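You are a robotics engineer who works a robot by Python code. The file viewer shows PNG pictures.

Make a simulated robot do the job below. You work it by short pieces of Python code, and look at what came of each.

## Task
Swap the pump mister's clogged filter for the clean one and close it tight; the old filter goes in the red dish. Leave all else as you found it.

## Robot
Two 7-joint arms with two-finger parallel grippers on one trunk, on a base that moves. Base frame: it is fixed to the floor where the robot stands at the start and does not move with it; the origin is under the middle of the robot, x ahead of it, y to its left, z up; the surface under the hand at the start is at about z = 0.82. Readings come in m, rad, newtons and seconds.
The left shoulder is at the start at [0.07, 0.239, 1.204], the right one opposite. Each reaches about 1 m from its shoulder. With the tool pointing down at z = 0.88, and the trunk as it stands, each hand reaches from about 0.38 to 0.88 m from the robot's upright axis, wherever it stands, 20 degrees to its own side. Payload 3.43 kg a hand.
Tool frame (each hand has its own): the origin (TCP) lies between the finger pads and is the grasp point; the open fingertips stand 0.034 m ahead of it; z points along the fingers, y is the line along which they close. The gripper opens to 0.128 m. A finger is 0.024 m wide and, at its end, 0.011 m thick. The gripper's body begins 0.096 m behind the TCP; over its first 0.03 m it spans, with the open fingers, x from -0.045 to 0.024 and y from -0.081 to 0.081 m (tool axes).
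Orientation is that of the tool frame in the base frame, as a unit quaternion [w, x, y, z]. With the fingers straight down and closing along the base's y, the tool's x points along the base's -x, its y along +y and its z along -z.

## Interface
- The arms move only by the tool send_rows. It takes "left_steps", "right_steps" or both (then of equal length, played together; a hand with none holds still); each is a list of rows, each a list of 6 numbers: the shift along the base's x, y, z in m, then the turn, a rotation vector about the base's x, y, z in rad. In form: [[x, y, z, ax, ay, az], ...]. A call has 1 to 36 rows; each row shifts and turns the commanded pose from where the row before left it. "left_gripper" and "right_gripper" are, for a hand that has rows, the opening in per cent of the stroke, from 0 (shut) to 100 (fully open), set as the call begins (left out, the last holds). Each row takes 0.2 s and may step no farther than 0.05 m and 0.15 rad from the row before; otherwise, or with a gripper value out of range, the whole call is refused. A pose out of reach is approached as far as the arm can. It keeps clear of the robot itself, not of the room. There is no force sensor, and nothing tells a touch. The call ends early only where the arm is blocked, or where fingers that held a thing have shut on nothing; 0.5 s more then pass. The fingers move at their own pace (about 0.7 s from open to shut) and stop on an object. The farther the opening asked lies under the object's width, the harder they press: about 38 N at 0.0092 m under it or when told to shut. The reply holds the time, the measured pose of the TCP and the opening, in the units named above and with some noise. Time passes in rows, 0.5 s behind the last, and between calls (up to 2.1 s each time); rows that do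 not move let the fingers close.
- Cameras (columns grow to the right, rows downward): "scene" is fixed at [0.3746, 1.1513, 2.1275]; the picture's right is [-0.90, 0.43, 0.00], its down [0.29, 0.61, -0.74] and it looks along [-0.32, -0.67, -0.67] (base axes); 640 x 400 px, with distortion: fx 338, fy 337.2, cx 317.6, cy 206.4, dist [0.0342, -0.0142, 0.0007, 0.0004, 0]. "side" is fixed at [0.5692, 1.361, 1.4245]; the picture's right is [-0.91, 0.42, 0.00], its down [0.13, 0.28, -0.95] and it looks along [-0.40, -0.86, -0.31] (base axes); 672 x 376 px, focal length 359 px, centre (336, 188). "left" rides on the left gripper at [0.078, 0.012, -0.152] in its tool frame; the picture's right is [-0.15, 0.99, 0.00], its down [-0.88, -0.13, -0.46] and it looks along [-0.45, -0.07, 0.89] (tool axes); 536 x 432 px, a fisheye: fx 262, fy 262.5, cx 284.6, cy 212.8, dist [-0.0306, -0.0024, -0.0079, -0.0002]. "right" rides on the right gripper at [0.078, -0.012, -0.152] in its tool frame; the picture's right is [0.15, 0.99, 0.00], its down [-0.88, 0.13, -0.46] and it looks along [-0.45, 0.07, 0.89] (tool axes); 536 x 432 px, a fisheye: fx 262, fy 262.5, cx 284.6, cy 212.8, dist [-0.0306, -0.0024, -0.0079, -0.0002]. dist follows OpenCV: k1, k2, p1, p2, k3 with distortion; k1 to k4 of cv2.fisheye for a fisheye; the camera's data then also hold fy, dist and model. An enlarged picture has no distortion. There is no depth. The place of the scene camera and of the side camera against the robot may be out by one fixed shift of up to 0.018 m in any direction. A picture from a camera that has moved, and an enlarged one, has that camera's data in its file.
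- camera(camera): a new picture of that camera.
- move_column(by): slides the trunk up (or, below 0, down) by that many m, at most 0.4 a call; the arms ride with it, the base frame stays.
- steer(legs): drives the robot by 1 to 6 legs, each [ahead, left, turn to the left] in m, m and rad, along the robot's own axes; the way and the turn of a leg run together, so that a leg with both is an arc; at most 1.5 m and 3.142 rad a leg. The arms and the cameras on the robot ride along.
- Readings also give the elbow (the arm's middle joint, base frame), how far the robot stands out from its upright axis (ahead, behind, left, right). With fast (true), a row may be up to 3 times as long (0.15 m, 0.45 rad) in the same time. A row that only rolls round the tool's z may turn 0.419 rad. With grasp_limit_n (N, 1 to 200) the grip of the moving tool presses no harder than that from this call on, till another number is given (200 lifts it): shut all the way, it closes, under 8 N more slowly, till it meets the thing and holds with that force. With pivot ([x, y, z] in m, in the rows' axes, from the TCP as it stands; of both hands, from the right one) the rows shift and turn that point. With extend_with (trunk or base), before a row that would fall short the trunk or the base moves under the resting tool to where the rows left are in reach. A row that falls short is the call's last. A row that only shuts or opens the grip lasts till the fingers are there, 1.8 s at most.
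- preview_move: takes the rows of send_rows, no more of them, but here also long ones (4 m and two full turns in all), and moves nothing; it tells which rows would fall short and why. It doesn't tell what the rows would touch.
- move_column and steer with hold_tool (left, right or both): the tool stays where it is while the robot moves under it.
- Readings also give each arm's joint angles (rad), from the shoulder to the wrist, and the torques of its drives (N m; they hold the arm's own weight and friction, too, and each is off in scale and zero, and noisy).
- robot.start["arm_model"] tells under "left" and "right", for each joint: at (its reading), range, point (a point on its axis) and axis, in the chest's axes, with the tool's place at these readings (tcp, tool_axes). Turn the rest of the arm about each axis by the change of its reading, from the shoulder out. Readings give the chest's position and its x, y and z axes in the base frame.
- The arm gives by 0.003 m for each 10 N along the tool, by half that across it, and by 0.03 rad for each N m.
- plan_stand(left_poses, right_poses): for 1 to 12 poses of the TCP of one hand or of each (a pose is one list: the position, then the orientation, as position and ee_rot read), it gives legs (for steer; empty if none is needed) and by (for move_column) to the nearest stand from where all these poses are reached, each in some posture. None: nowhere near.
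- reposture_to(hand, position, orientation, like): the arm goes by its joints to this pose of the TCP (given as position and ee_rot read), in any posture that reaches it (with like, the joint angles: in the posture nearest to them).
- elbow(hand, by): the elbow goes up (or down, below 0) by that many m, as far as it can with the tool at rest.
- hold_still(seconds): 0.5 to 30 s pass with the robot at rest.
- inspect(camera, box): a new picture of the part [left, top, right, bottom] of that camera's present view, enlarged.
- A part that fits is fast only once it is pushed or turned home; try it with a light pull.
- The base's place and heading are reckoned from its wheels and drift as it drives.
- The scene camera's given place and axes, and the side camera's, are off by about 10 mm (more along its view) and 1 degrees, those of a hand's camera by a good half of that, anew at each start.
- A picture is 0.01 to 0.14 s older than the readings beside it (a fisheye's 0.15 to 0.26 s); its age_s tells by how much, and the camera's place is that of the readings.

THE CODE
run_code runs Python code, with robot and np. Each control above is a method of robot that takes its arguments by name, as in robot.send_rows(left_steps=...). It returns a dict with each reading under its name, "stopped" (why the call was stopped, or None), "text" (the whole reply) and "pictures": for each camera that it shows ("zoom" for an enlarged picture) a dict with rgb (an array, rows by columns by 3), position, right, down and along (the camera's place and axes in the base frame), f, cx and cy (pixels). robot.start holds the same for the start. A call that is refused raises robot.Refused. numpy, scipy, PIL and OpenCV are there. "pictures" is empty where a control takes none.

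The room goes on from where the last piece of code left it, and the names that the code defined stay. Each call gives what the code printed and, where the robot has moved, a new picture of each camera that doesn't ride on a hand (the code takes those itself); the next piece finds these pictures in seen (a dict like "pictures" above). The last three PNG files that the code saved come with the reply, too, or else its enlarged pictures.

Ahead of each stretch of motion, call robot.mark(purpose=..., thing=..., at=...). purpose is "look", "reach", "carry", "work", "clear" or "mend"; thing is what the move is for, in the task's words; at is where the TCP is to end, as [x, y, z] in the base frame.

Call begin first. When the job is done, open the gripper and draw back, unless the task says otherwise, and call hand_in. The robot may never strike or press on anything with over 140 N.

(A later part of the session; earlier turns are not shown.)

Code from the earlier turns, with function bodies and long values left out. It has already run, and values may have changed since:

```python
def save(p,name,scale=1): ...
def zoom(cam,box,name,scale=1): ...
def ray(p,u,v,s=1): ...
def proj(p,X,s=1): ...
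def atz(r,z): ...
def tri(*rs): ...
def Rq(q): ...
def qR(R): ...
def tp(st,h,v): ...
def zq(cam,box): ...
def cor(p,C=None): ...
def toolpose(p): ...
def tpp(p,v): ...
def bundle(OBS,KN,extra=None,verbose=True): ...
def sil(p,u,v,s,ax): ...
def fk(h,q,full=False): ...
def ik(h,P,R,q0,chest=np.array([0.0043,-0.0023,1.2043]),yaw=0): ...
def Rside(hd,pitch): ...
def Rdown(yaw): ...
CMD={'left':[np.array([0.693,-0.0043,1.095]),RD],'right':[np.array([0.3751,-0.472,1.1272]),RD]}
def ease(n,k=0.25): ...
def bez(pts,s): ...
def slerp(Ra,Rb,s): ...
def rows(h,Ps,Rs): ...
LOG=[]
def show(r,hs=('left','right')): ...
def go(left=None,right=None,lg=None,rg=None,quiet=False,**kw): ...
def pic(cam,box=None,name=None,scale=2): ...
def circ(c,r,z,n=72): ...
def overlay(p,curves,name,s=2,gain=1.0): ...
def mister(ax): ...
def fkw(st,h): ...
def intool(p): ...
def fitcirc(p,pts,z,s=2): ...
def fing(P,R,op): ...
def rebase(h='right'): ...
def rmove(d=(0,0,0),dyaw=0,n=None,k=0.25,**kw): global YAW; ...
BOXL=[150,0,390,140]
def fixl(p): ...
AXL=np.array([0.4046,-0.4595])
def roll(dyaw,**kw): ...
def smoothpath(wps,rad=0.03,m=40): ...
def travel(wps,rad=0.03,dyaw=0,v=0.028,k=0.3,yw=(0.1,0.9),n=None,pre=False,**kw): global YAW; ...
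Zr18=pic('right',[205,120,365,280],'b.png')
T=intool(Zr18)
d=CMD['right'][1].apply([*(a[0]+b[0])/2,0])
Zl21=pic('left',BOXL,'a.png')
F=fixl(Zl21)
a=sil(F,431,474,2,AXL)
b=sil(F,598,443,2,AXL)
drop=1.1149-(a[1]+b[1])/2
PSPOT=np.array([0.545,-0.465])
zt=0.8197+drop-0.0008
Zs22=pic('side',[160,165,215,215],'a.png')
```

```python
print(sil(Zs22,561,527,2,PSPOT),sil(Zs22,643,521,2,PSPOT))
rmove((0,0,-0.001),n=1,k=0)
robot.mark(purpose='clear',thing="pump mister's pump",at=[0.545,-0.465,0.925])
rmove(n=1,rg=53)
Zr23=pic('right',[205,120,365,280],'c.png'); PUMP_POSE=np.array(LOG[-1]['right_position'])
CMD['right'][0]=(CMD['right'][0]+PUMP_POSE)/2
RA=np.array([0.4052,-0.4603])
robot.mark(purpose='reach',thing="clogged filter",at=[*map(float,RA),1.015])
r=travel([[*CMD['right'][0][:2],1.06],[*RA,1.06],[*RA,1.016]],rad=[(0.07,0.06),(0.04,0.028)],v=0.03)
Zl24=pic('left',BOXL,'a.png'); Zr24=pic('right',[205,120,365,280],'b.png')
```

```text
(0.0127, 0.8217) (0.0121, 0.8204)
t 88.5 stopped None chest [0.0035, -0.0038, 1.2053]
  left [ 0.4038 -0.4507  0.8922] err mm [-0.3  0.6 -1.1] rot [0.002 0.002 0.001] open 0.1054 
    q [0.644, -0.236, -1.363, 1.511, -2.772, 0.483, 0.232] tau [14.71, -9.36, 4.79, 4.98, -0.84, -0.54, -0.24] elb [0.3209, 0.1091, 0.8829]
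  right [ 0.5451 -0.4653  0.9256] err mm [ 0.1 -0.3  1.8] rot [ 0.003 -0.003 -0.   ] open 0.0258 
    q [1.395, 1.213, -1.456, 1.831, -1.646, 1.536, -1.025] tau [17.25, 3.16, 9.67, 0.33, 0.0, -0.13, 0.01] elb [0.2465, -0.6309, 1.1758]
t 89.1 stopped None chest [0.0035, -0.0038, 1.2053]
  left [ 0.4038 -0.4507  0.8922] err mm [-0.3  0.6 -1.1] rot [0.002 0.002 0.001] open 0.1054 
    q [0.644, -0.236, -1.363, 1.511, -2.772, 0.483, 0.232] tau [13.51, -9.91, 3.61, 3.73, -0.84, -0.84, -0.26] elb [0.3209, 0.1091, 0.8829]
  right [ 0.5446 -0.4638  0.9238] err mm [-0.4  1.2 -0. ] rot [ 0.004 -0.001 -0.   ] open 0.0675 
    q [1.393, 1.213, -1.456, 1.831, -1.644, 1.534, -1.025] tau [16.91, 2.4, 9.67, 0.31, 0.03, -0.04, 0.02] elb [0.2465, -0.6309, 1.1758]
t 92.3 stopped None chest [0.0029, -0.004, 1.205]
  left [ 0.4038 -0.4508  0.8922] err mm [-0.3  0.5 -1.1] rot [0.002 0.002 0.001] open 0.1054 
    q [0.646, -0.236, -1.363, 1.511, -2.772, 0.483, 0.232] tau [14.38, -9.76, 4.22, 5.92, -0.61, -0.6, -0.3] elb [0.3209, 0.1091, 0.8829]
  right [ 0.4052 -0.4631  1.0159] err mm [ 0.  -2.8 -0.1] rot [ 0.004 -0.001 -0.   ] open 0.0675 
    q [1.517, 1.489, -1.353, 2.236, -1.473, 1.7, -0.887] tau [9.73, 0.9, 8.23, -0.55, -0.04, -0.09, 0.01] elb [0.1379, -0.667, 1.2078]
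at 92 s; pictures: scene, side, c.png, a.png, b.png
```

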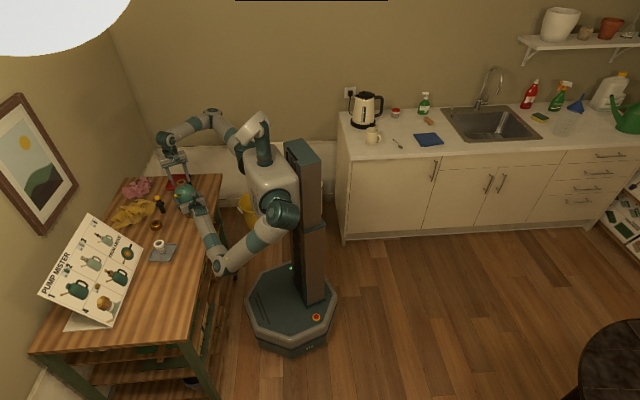

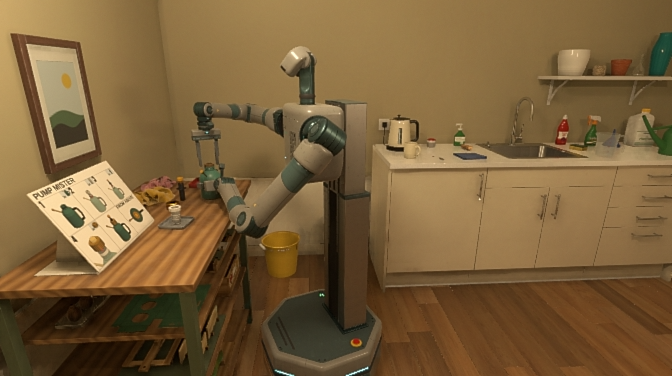

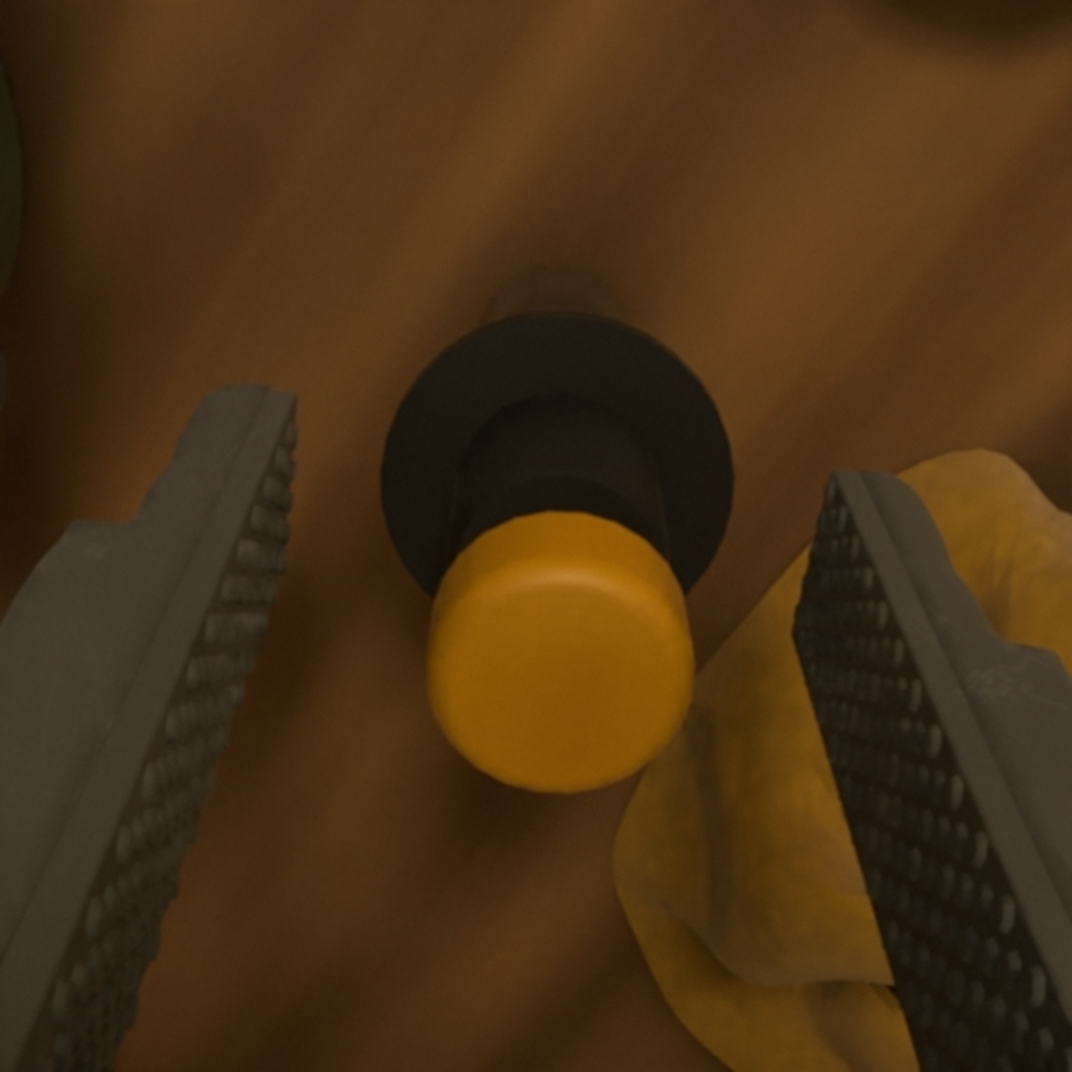

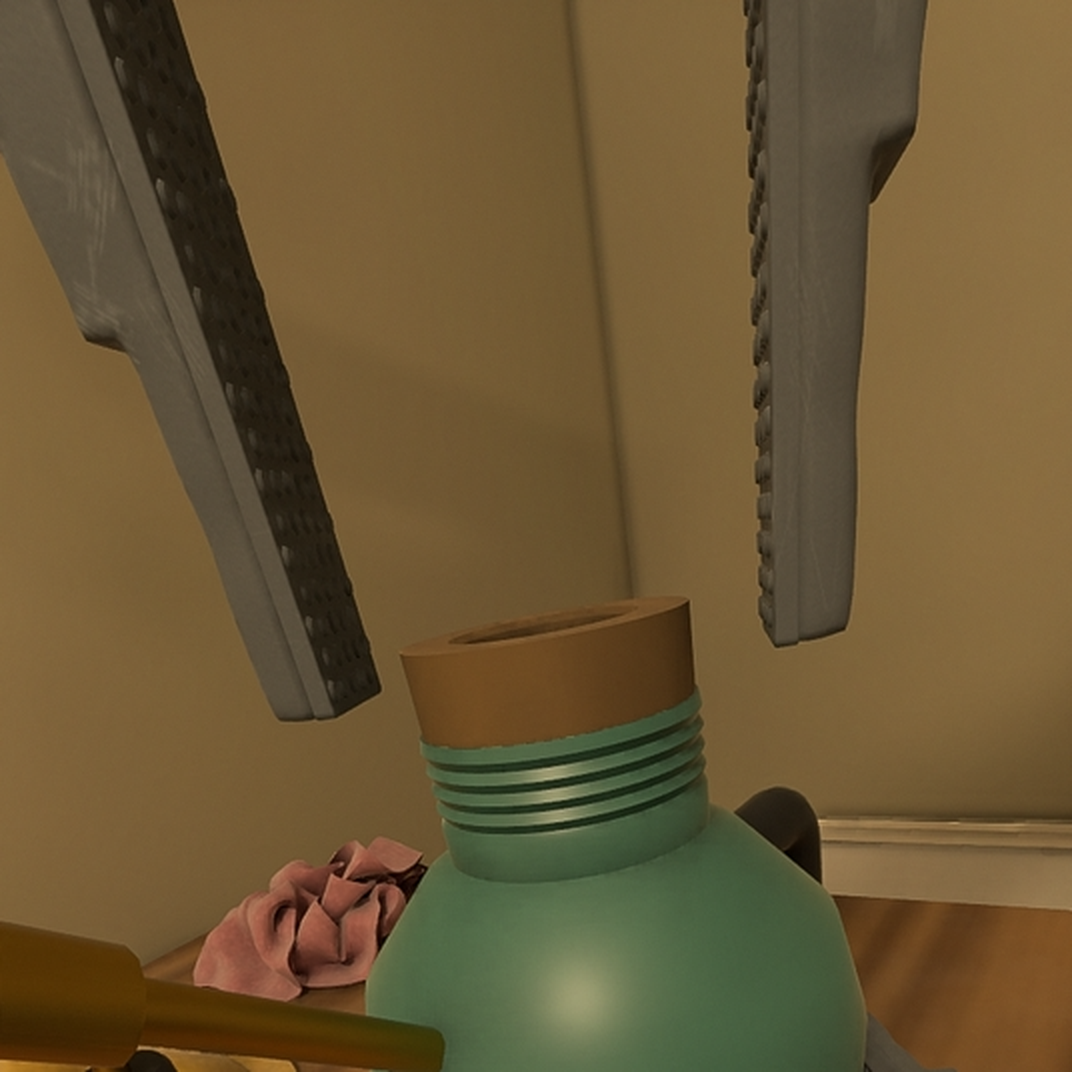

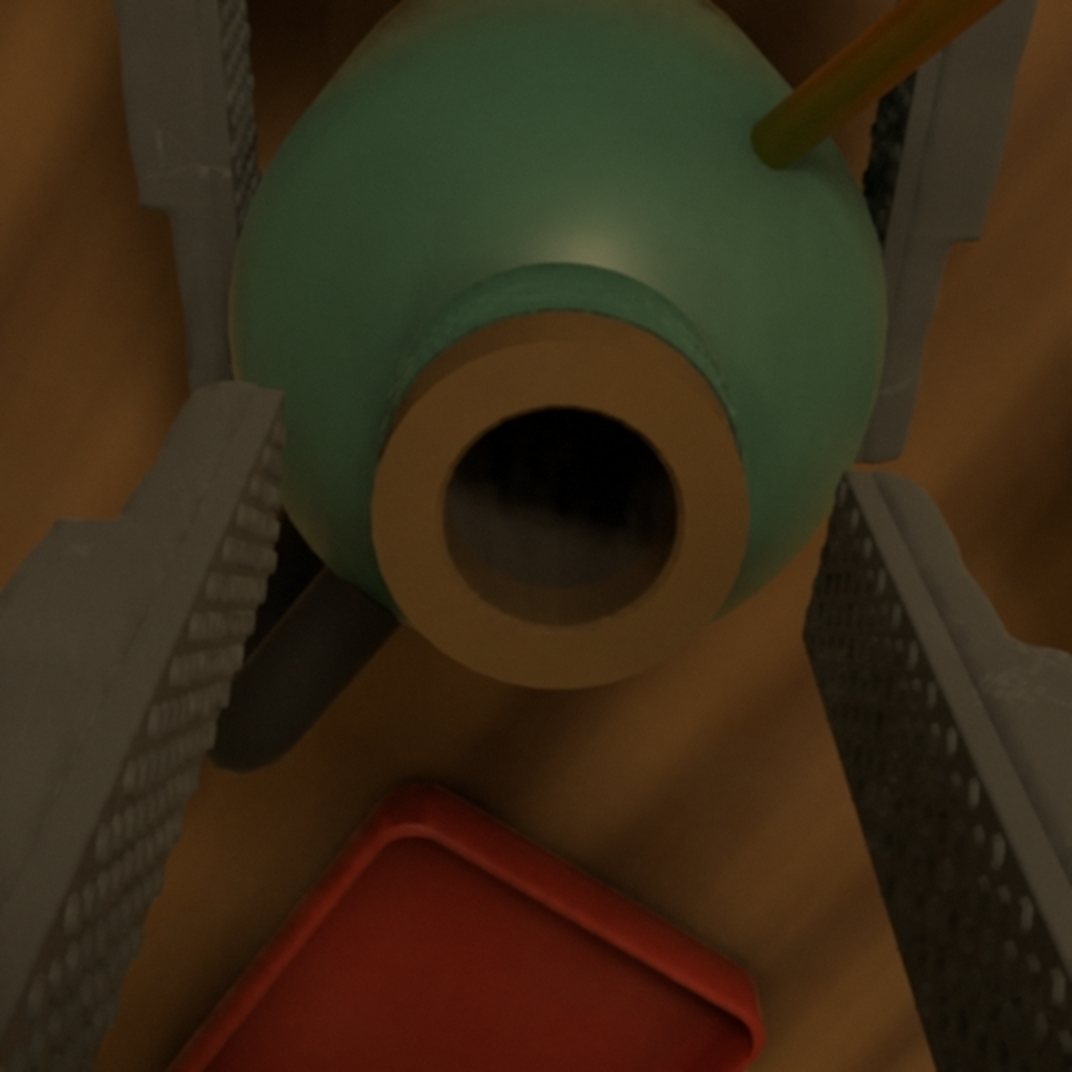

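```python
F=fixl(Zl24); a=sil(F,358,703,2,AXL); b=sil(F,769,634,2,AXL); print(a,b); tip=(a[1]+b[1])/2
T=intool(Zr24); zt=0.034-(0.990-tip)
f=fitcirc(T,[(371,515),(749,515),(560,340),(560,689)],zt); print(zt,f,fitcirc(T,[(442,513),(684,513),(562,404),(562,626)],zt))
d=CMD['right'][1].apply([*f[0],0]); d[2]=0.9805-tip; print(d)
assert np.abs(d).max()<0.005
rebase()
rmove(d,n=2,k=0,rg=45,quiet=True)
rmove(n=1,rg=0)
Zl25=pic('left',BOXL,'a.png'); Zr25=pic('right',[205,120,365,280]); FILT_POSE=np.array(LOG[-1]['right_position'])
robot.mark(purpose='carry',thing="clogged filter",at=[0.425,-0.692,0.921])
r=rmove((0,0,0.008),n=3,k=0.25)
Zl26=pic('left',BOXL,'b.png'); Zr26=pic('right',[205,120,365,280],'c.png')
```

```text
(0.0309, 0.9848) (0.0339, 0.9842)
0.028499999999999942 (array([0.0017, 0.0005]), np.float64(0.0228), np.float64(0.0)) (array([0.0024, 0.0008]), np.float64(0.0145), np.float64(0.0))
[ 0.0004  0.0018 -0.004 ]
t 94.0 stopped None chest [0.0026, -0.0036, 1.205]
  left [ 0.4038 -0.4508  0.8922] err mm [-0.3  0.5 -1.1] rot [0.002 0.002 0.001] open 0.1054 
    q [0.646, -0.236, -1.363, 1.51, -2.77, 0.483, 0.232] tau [15.3, -9.92, 3.19, 5.64, -0.32, -0.8, -0.33] elb [0.3231, 0.1088, 0.8842]
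  right [ 0.4053 -0.4606  1.0136] err mm [-0.3  0.7  1.7] rot [0.003 0.    0.001] open 0.0447 
    q [1.508, 1.487, -1.356, 2.241, -1.48, 1.691, -0.885] tau [8.6, 0.74, 7.78, -0.82, -0.17, 0.05, 0.07] elb [0.1375, -0.664, 1.2086]
t 95.1 stopped None chest [0.0028, -0.0039, 1.205]
  left [ 0.4038 -0.4508  0.8922] err mm [-0.3  0.5 -1.1] rot [0.002 0.002 0.001] open 0.1054 
    q [0.646, -0.236, -1.363, 1.511, -2.77, 0.483, 0.232] tau [14.92, -9.83, 4.49, 5.63, -0.6, -0.62, -0.12] elb [0.3203, 0.1084, 0.8807]
  right [ 0.4041 -0.4589  1.021 ] err mm [-1.5  2.4  1.1] rot [0.004 0.002 0.001] open 0.0447 
    q [1.518, 1.484, -1.342, 2.239, -1.464, 1.709, -0.88] tau [10.88, 0.34, 8.81, -0.42, 0.13, 0.05, 0.11] elb [0.1407, -0.6663, 1.2088]
at 95 s; pictures: scene, side, a.png, b.png, c.png
```

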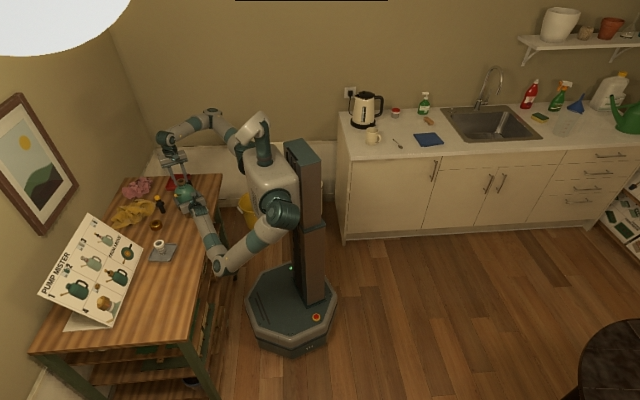

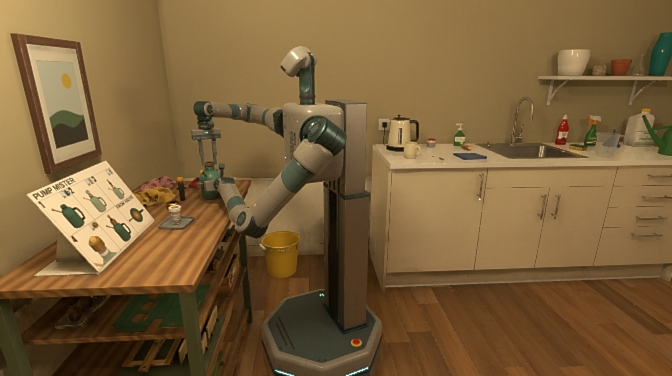

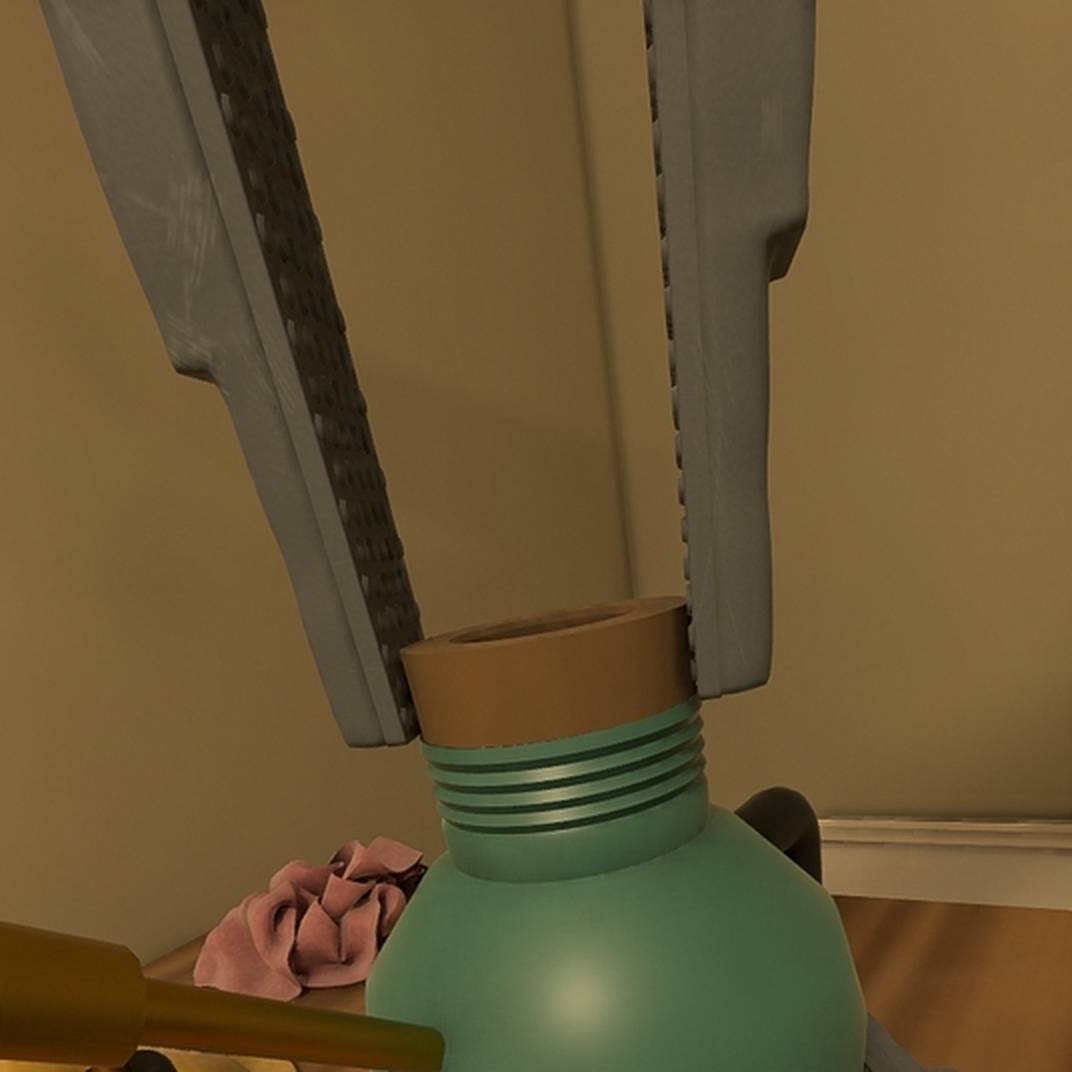

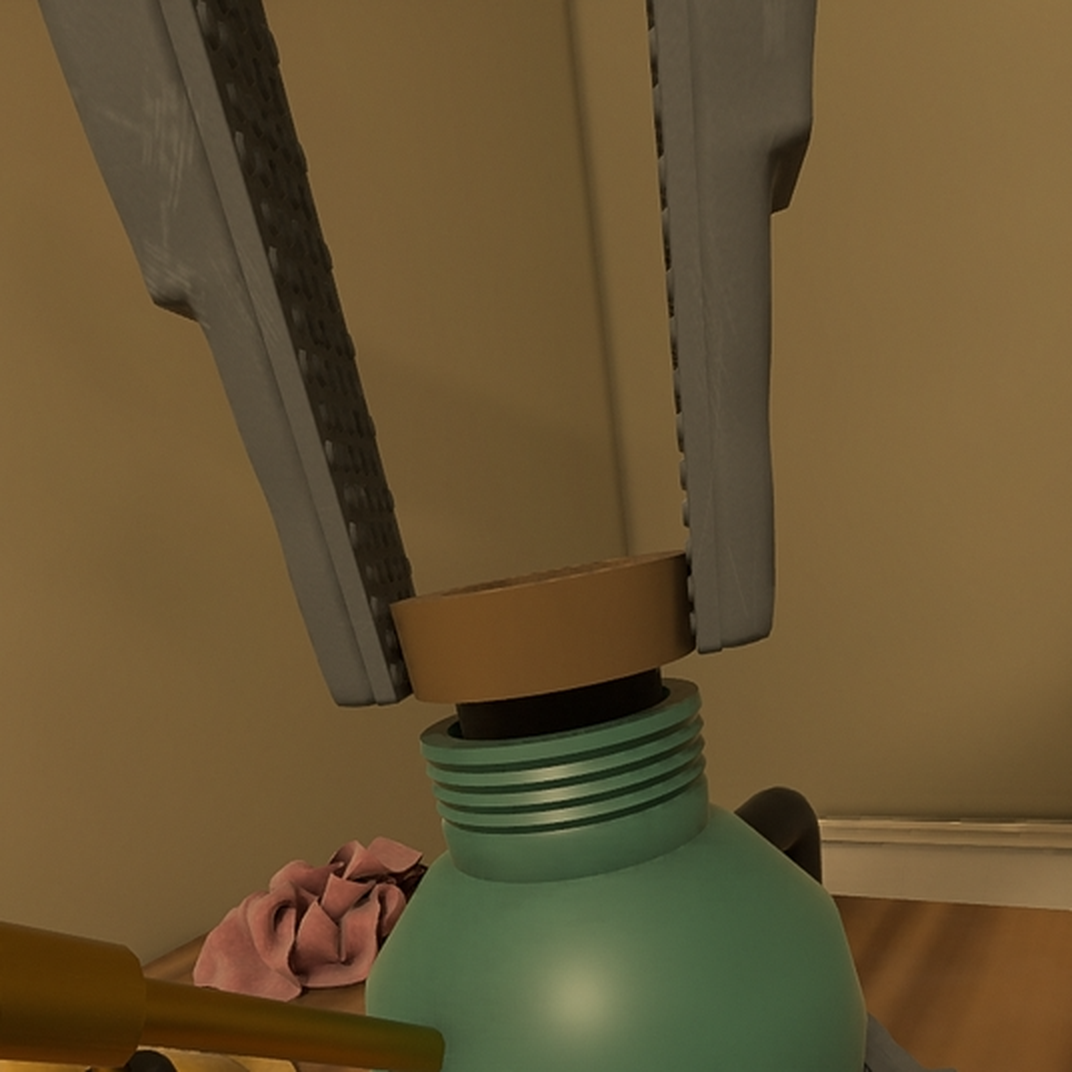

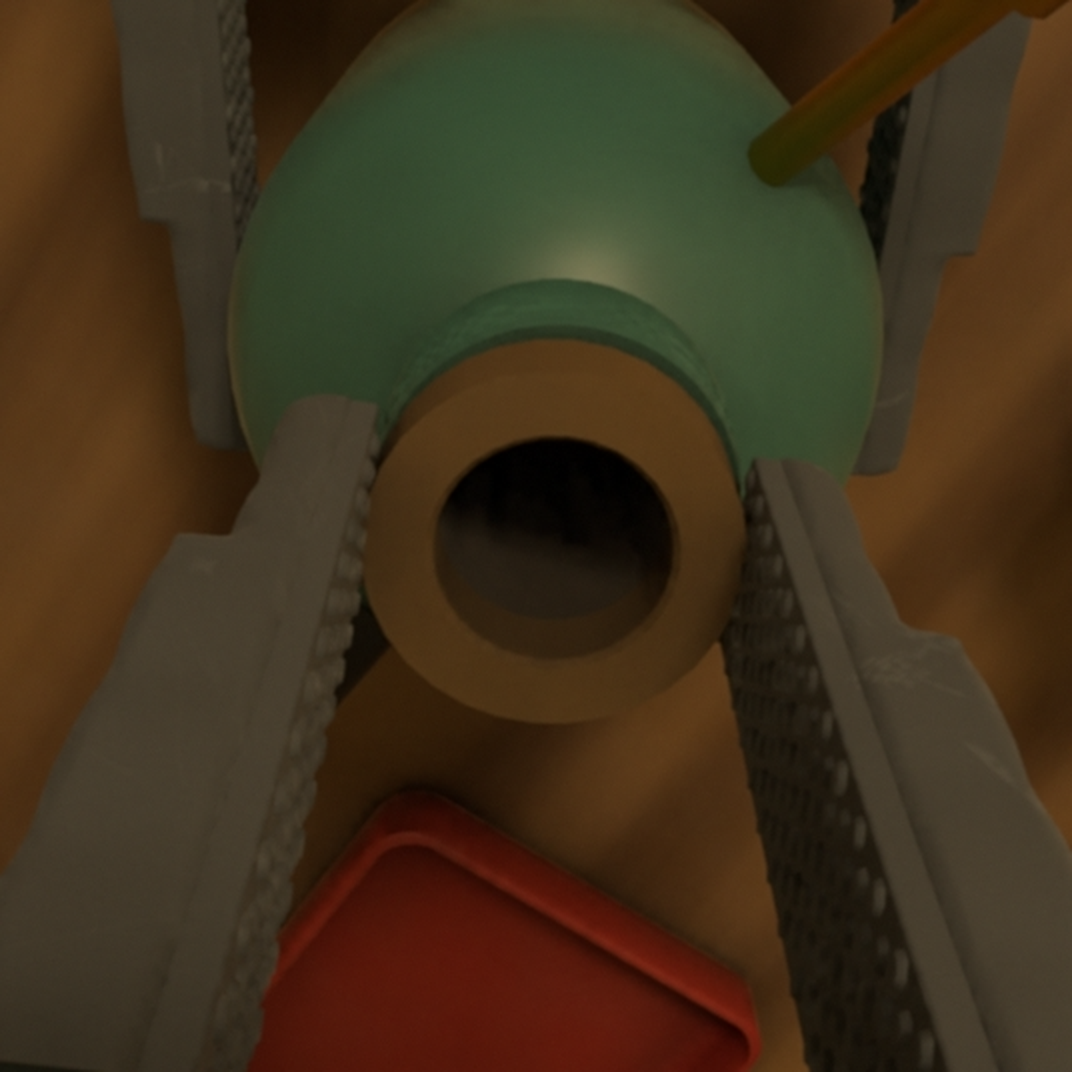

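```python
r=rmove((0,-0.0005,0.066),n=9,k=0.3)
Zl27=pic('left',BOXL,'a.png'); Zr27=pic('right',[205,120,365,280],'b.png'); R27=pic('right',None,'c.png')
```

```text
t 97.2 stopped None chest [0.003, -0.0039, 1.205]
  left [ 0.4038 -0.4508  0.8922] err mm [-0.3  0.5 -1.1] rot [0.002 0.002 0.001] open 0.1054 
    q [0.646, -0.236, -1.363, 1.511, -2.772, 0.483, 0.232] tau [14.33, -9.66, 4.84, 4.77, -0.54, -0.48, -0.33] elb [0.3181, 0.1105, 0.8848]
  right [ 0.405 -0.461  1.086] err mm [-0.6  0.8  0.1] rot [0.004 0.002 0.001] open 0.0447 
    q [1.607, 1.447, -1.237, 2.192, -1.344, 1.866, -0.86] tau [11.14, -0.68, 8.53, -1.32, 0.15, 0.07, 0.08] elb [0.1513, -0.6638, 1.2192]
at 97 s; pictures: scene, side, a.png, b.png, c.png
```

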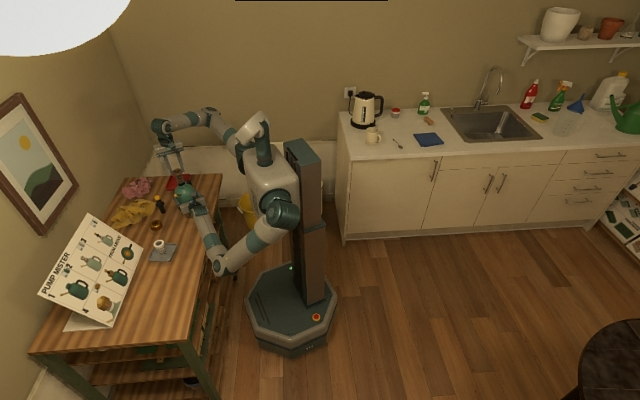

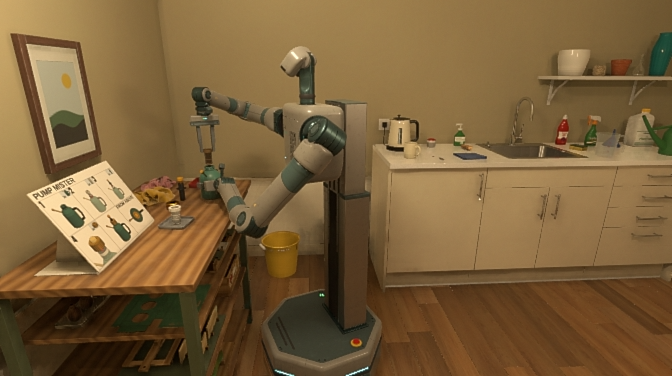

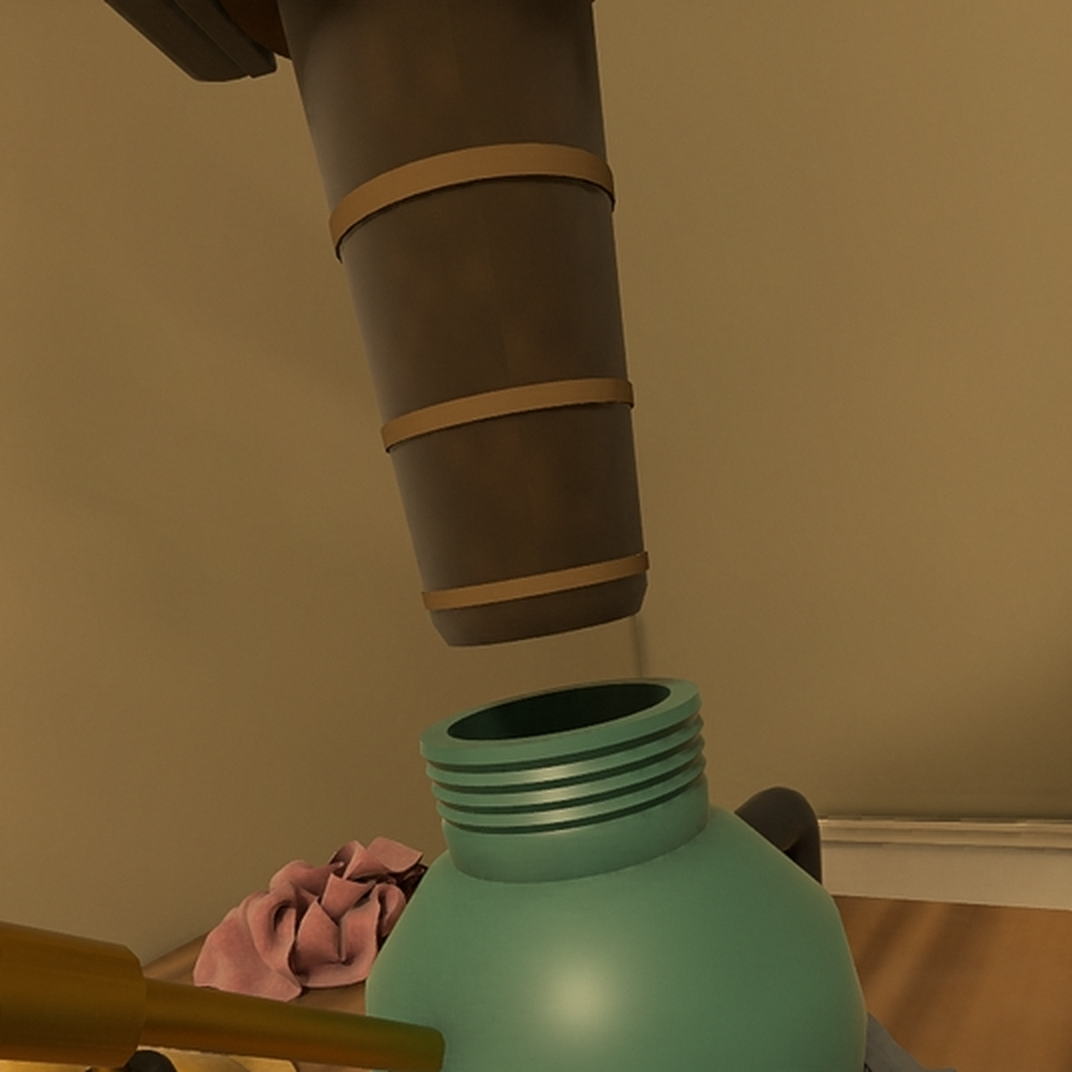

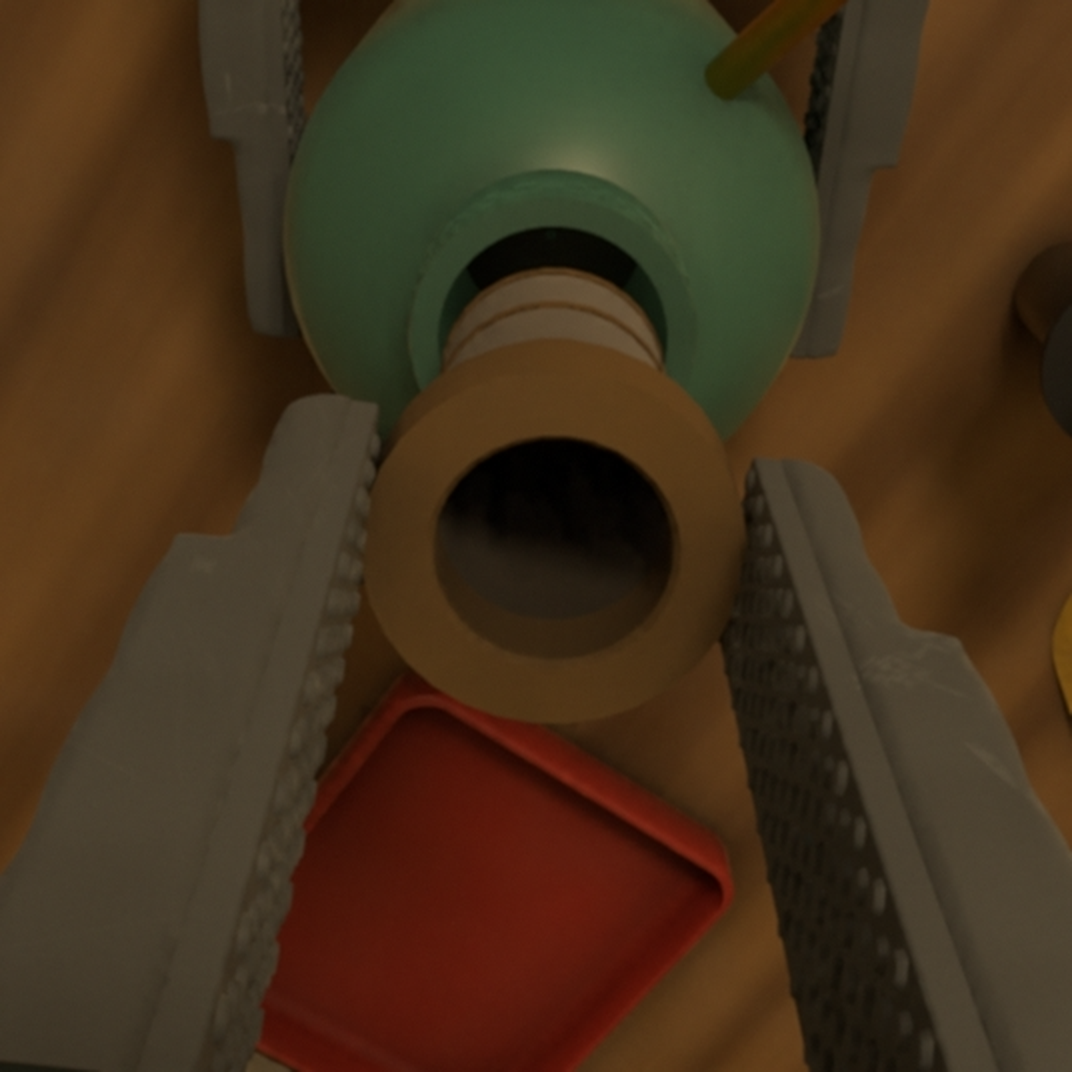

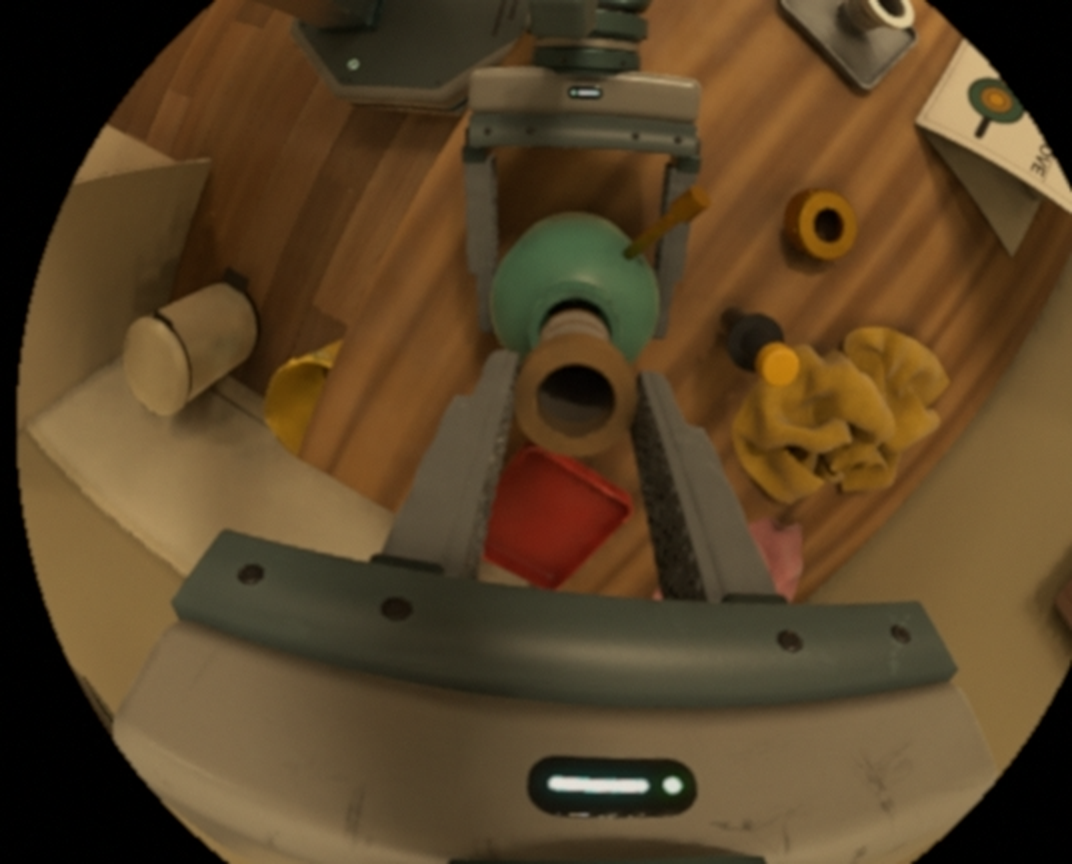

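```python
F=fixl(Zl27); a=sil(F,447,643,2,AXL); b=sil(F,639,610,2,AXL); print(a,b,sil(F,447,730,2,AXL),sil(F,670,691,2,AXL),sil(F,424,600,2,AXL),sil(F,648,560,2,AXL))
drop=1.086-(a[1]+b[1])/2; print(drop)
c=cor(R27); print([atz(ray(c,u,v,2),0.842) for u,v in [(530,450),(635,510),(553,592)]])
DISH=np.array([0.424,-0.691]); zt=0.8235+drop-0.0008
rebase()
robot.mark(purpose='carry',thing="clogged filter",at=[0.424,-0.691,float(zt)])
r=travel([[*DISH,1.095],[*DISH,zt]],rad=[(0.12,0.11)],v=0.03,k=0.4)
Zc28=pic('scene',[160,155,205,200],'a.png'); R28=pic('right',None,'b.png')
```

```text
(0.0154, 0.9898) (0.0146, 0.9895) (0.0187, 0.9784) (0.0182, 0.9782) (0.0172, 0.9955) (0.0167, 0.9954)
0.09635000000000005
[array([ 0.4003, -0.6094,  0.842 ]), array([ 0.5072, -0.6518,  0.842 ]), array([ 0.4531, -0.7734,  0.842 ])]
t 101.8 stopped None chest [0.0027, -0.0044, 1.205]
  left [ 0.4038 -0.4506  0.8922] err mm [-0.3  0.7 -1.1] rot [0.002 0.002 0.001] open 0.1054 
    q [0.646, -0.234, -1.363, 1.513, -2.77, 0.483, 0.232] tau [16.08, -9.25, 4.0, 4.24, -0.55, -0.67, -0.3] elb [0.3223, 0.1104, 0.8814]
  right [ 0.4252 -0.6898  0.9206] err mm [1.2 1.2 1.5] rot [-0.004  0.001  0.003] open 0.0447 
    q [1.258, 1.607, -1.398, 1.655, -1.578, 1.429, -1.593] tau [8.4, 7.21, 9.33, 0.24, -0.03, -0.12, 0.08] elb [0.0871, -0.6677, 1.2052]
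at 102 s; pictures: scene, side, a.png, b.png
```

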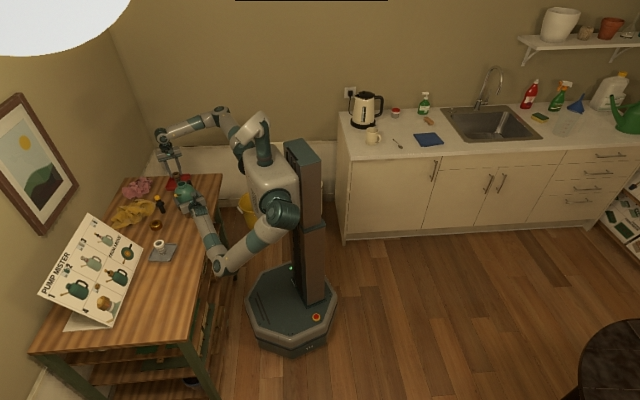

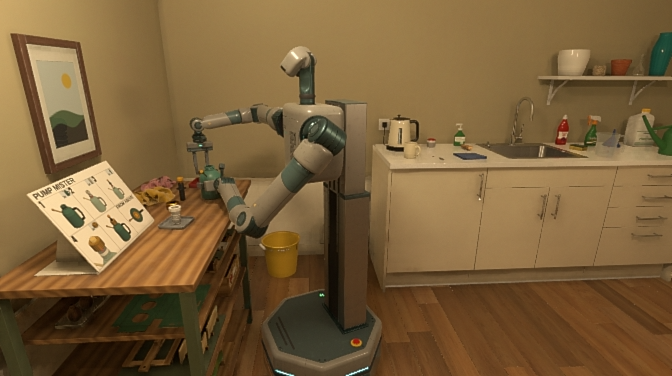

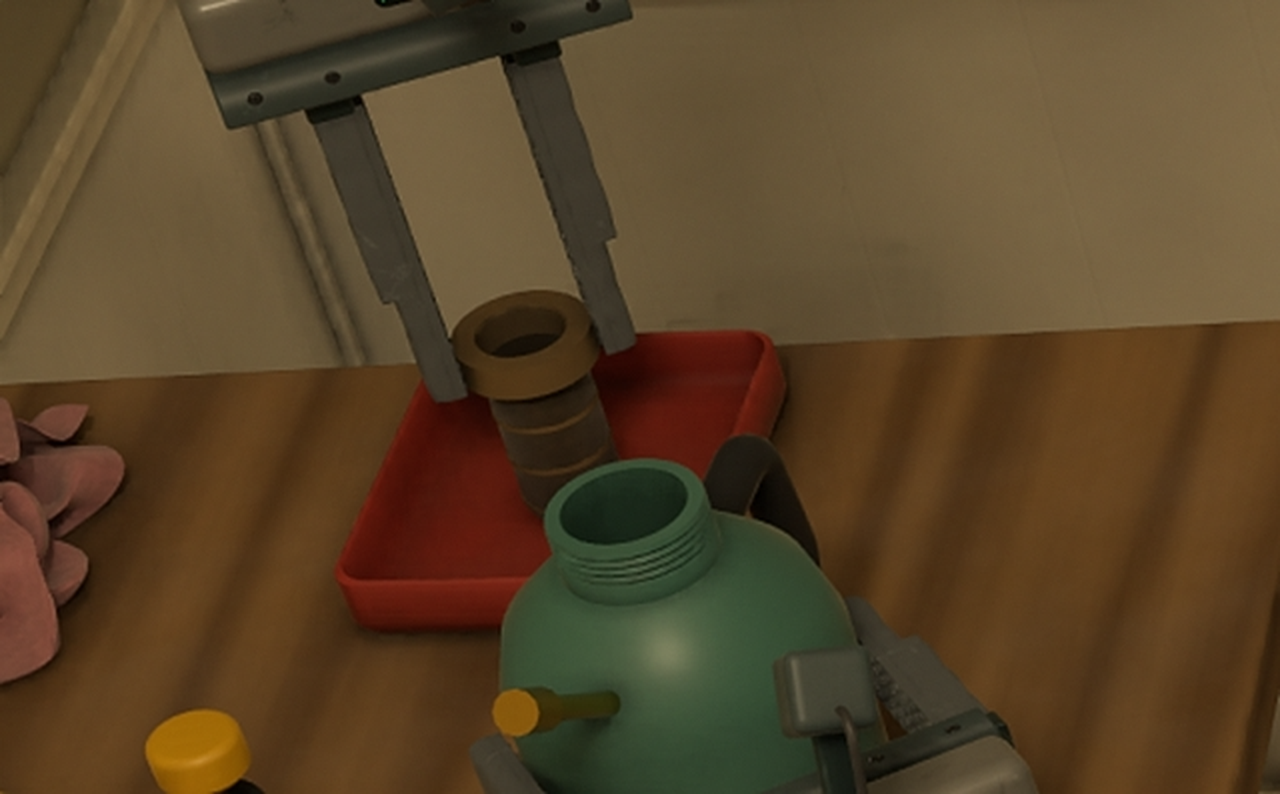

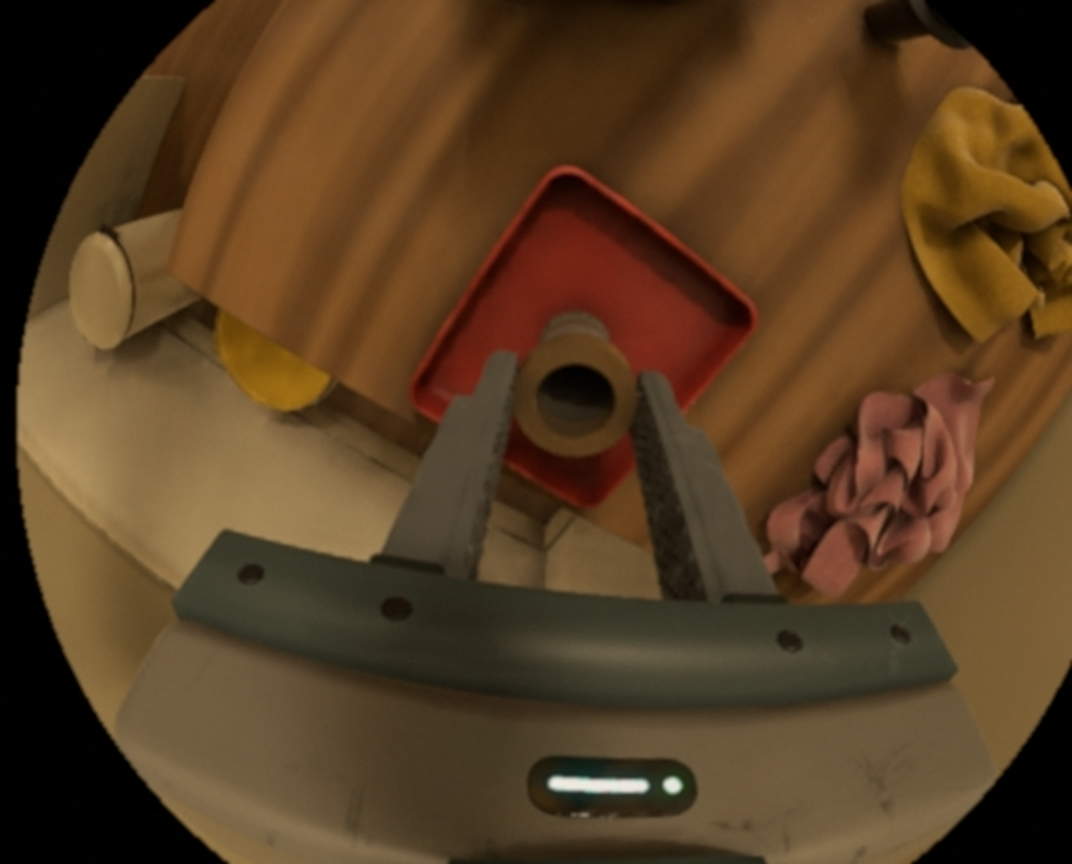

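```python
robot.mark(purpose='clear',thing="clogged filter",at=[0.424,-0.691,0.919])
rmove((0,0,-0.001),n=2,k=0,rg=55)
CMD['right'][0]=(CMD['right'][0]+np.array(LOG[-1]['right_position']))/2
FS=np.array([0.582,-0.1528])
robot.mark(purpose='reach',thing="clean filter",at=[0.582,-0.1528,0.92])
r=travel([[*CMD['right'][0][:2],1.075],[*FS,1.075],[*FS,0.9215]],rad=[(0.11,0.15),(0.14,0.11)],v=0.045)
Zr29=pic('right',[205,120,365,280],'b.png'); Zs29=pic('side',[150,190,200,235],'a.png')
```

```text
t 102.8 stopped None chest [0.0027, -0.0044, 1.205]
  left [ 0.4038 -0.4507  0.8922] err mm [-0.3  0.6 -1.1] rot [0.002 0.002 0.001] open 0.1054 
    q [0.646, -0.234, -1.363, 1.513, -2.77, 0.483, 0.232] tau [15.03, -9.04, 3.35, 5.24, -0.29, -0.85, -0.35] elb [0.3223, 0.1104, 0.8814]
  right [ 0.4244 -0.6896  0.919 ] err mm [0.4 1.4 1. ] rot [-0.003 -0.     0.003] open 0.0708 
    q [1.257, 1.607, -1.398, 1.655, -1.576, 1.428, -1.593] tau [8.01, 7.08, 9.32, -0.42, 0.07, -0.16, 0.0] elb [0.0871, -0.6677, 1.2052]
t 108.1 stopped None chest [0.0038, -0.0016, 1.2053]
  left [ 0.4038 -0.451   0.8922] err mm [-0.3  0.3 -1.1] rot [0.002 0.002 0.001] open 0.1054 
    q [0.644, -0.239, -1.363, 1.51, -2.773, 0.487, 0.23] tau [15.38, -10.99, 2.99, 5.34, -0.14, -0.62, -0.26] elb [0.3194, 0.1033, 0.8806]
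  right [ 0.5835 -0.1524  0.9225] err mm [1.5 0.4 1. ] rot [-0.003  0.003  0.003] open 0.0708 
    q [1.428, 0.607, -1.491, 1.848, -1.689, 1.604, -0.408] tau [24.8, 0.94, 9.53, 1.47, -0.06, -0.12, 0.07] elb [0.4385, -0.455, 1.1589]
at 108 s; pictures: scene, side, b.png, a.png
```

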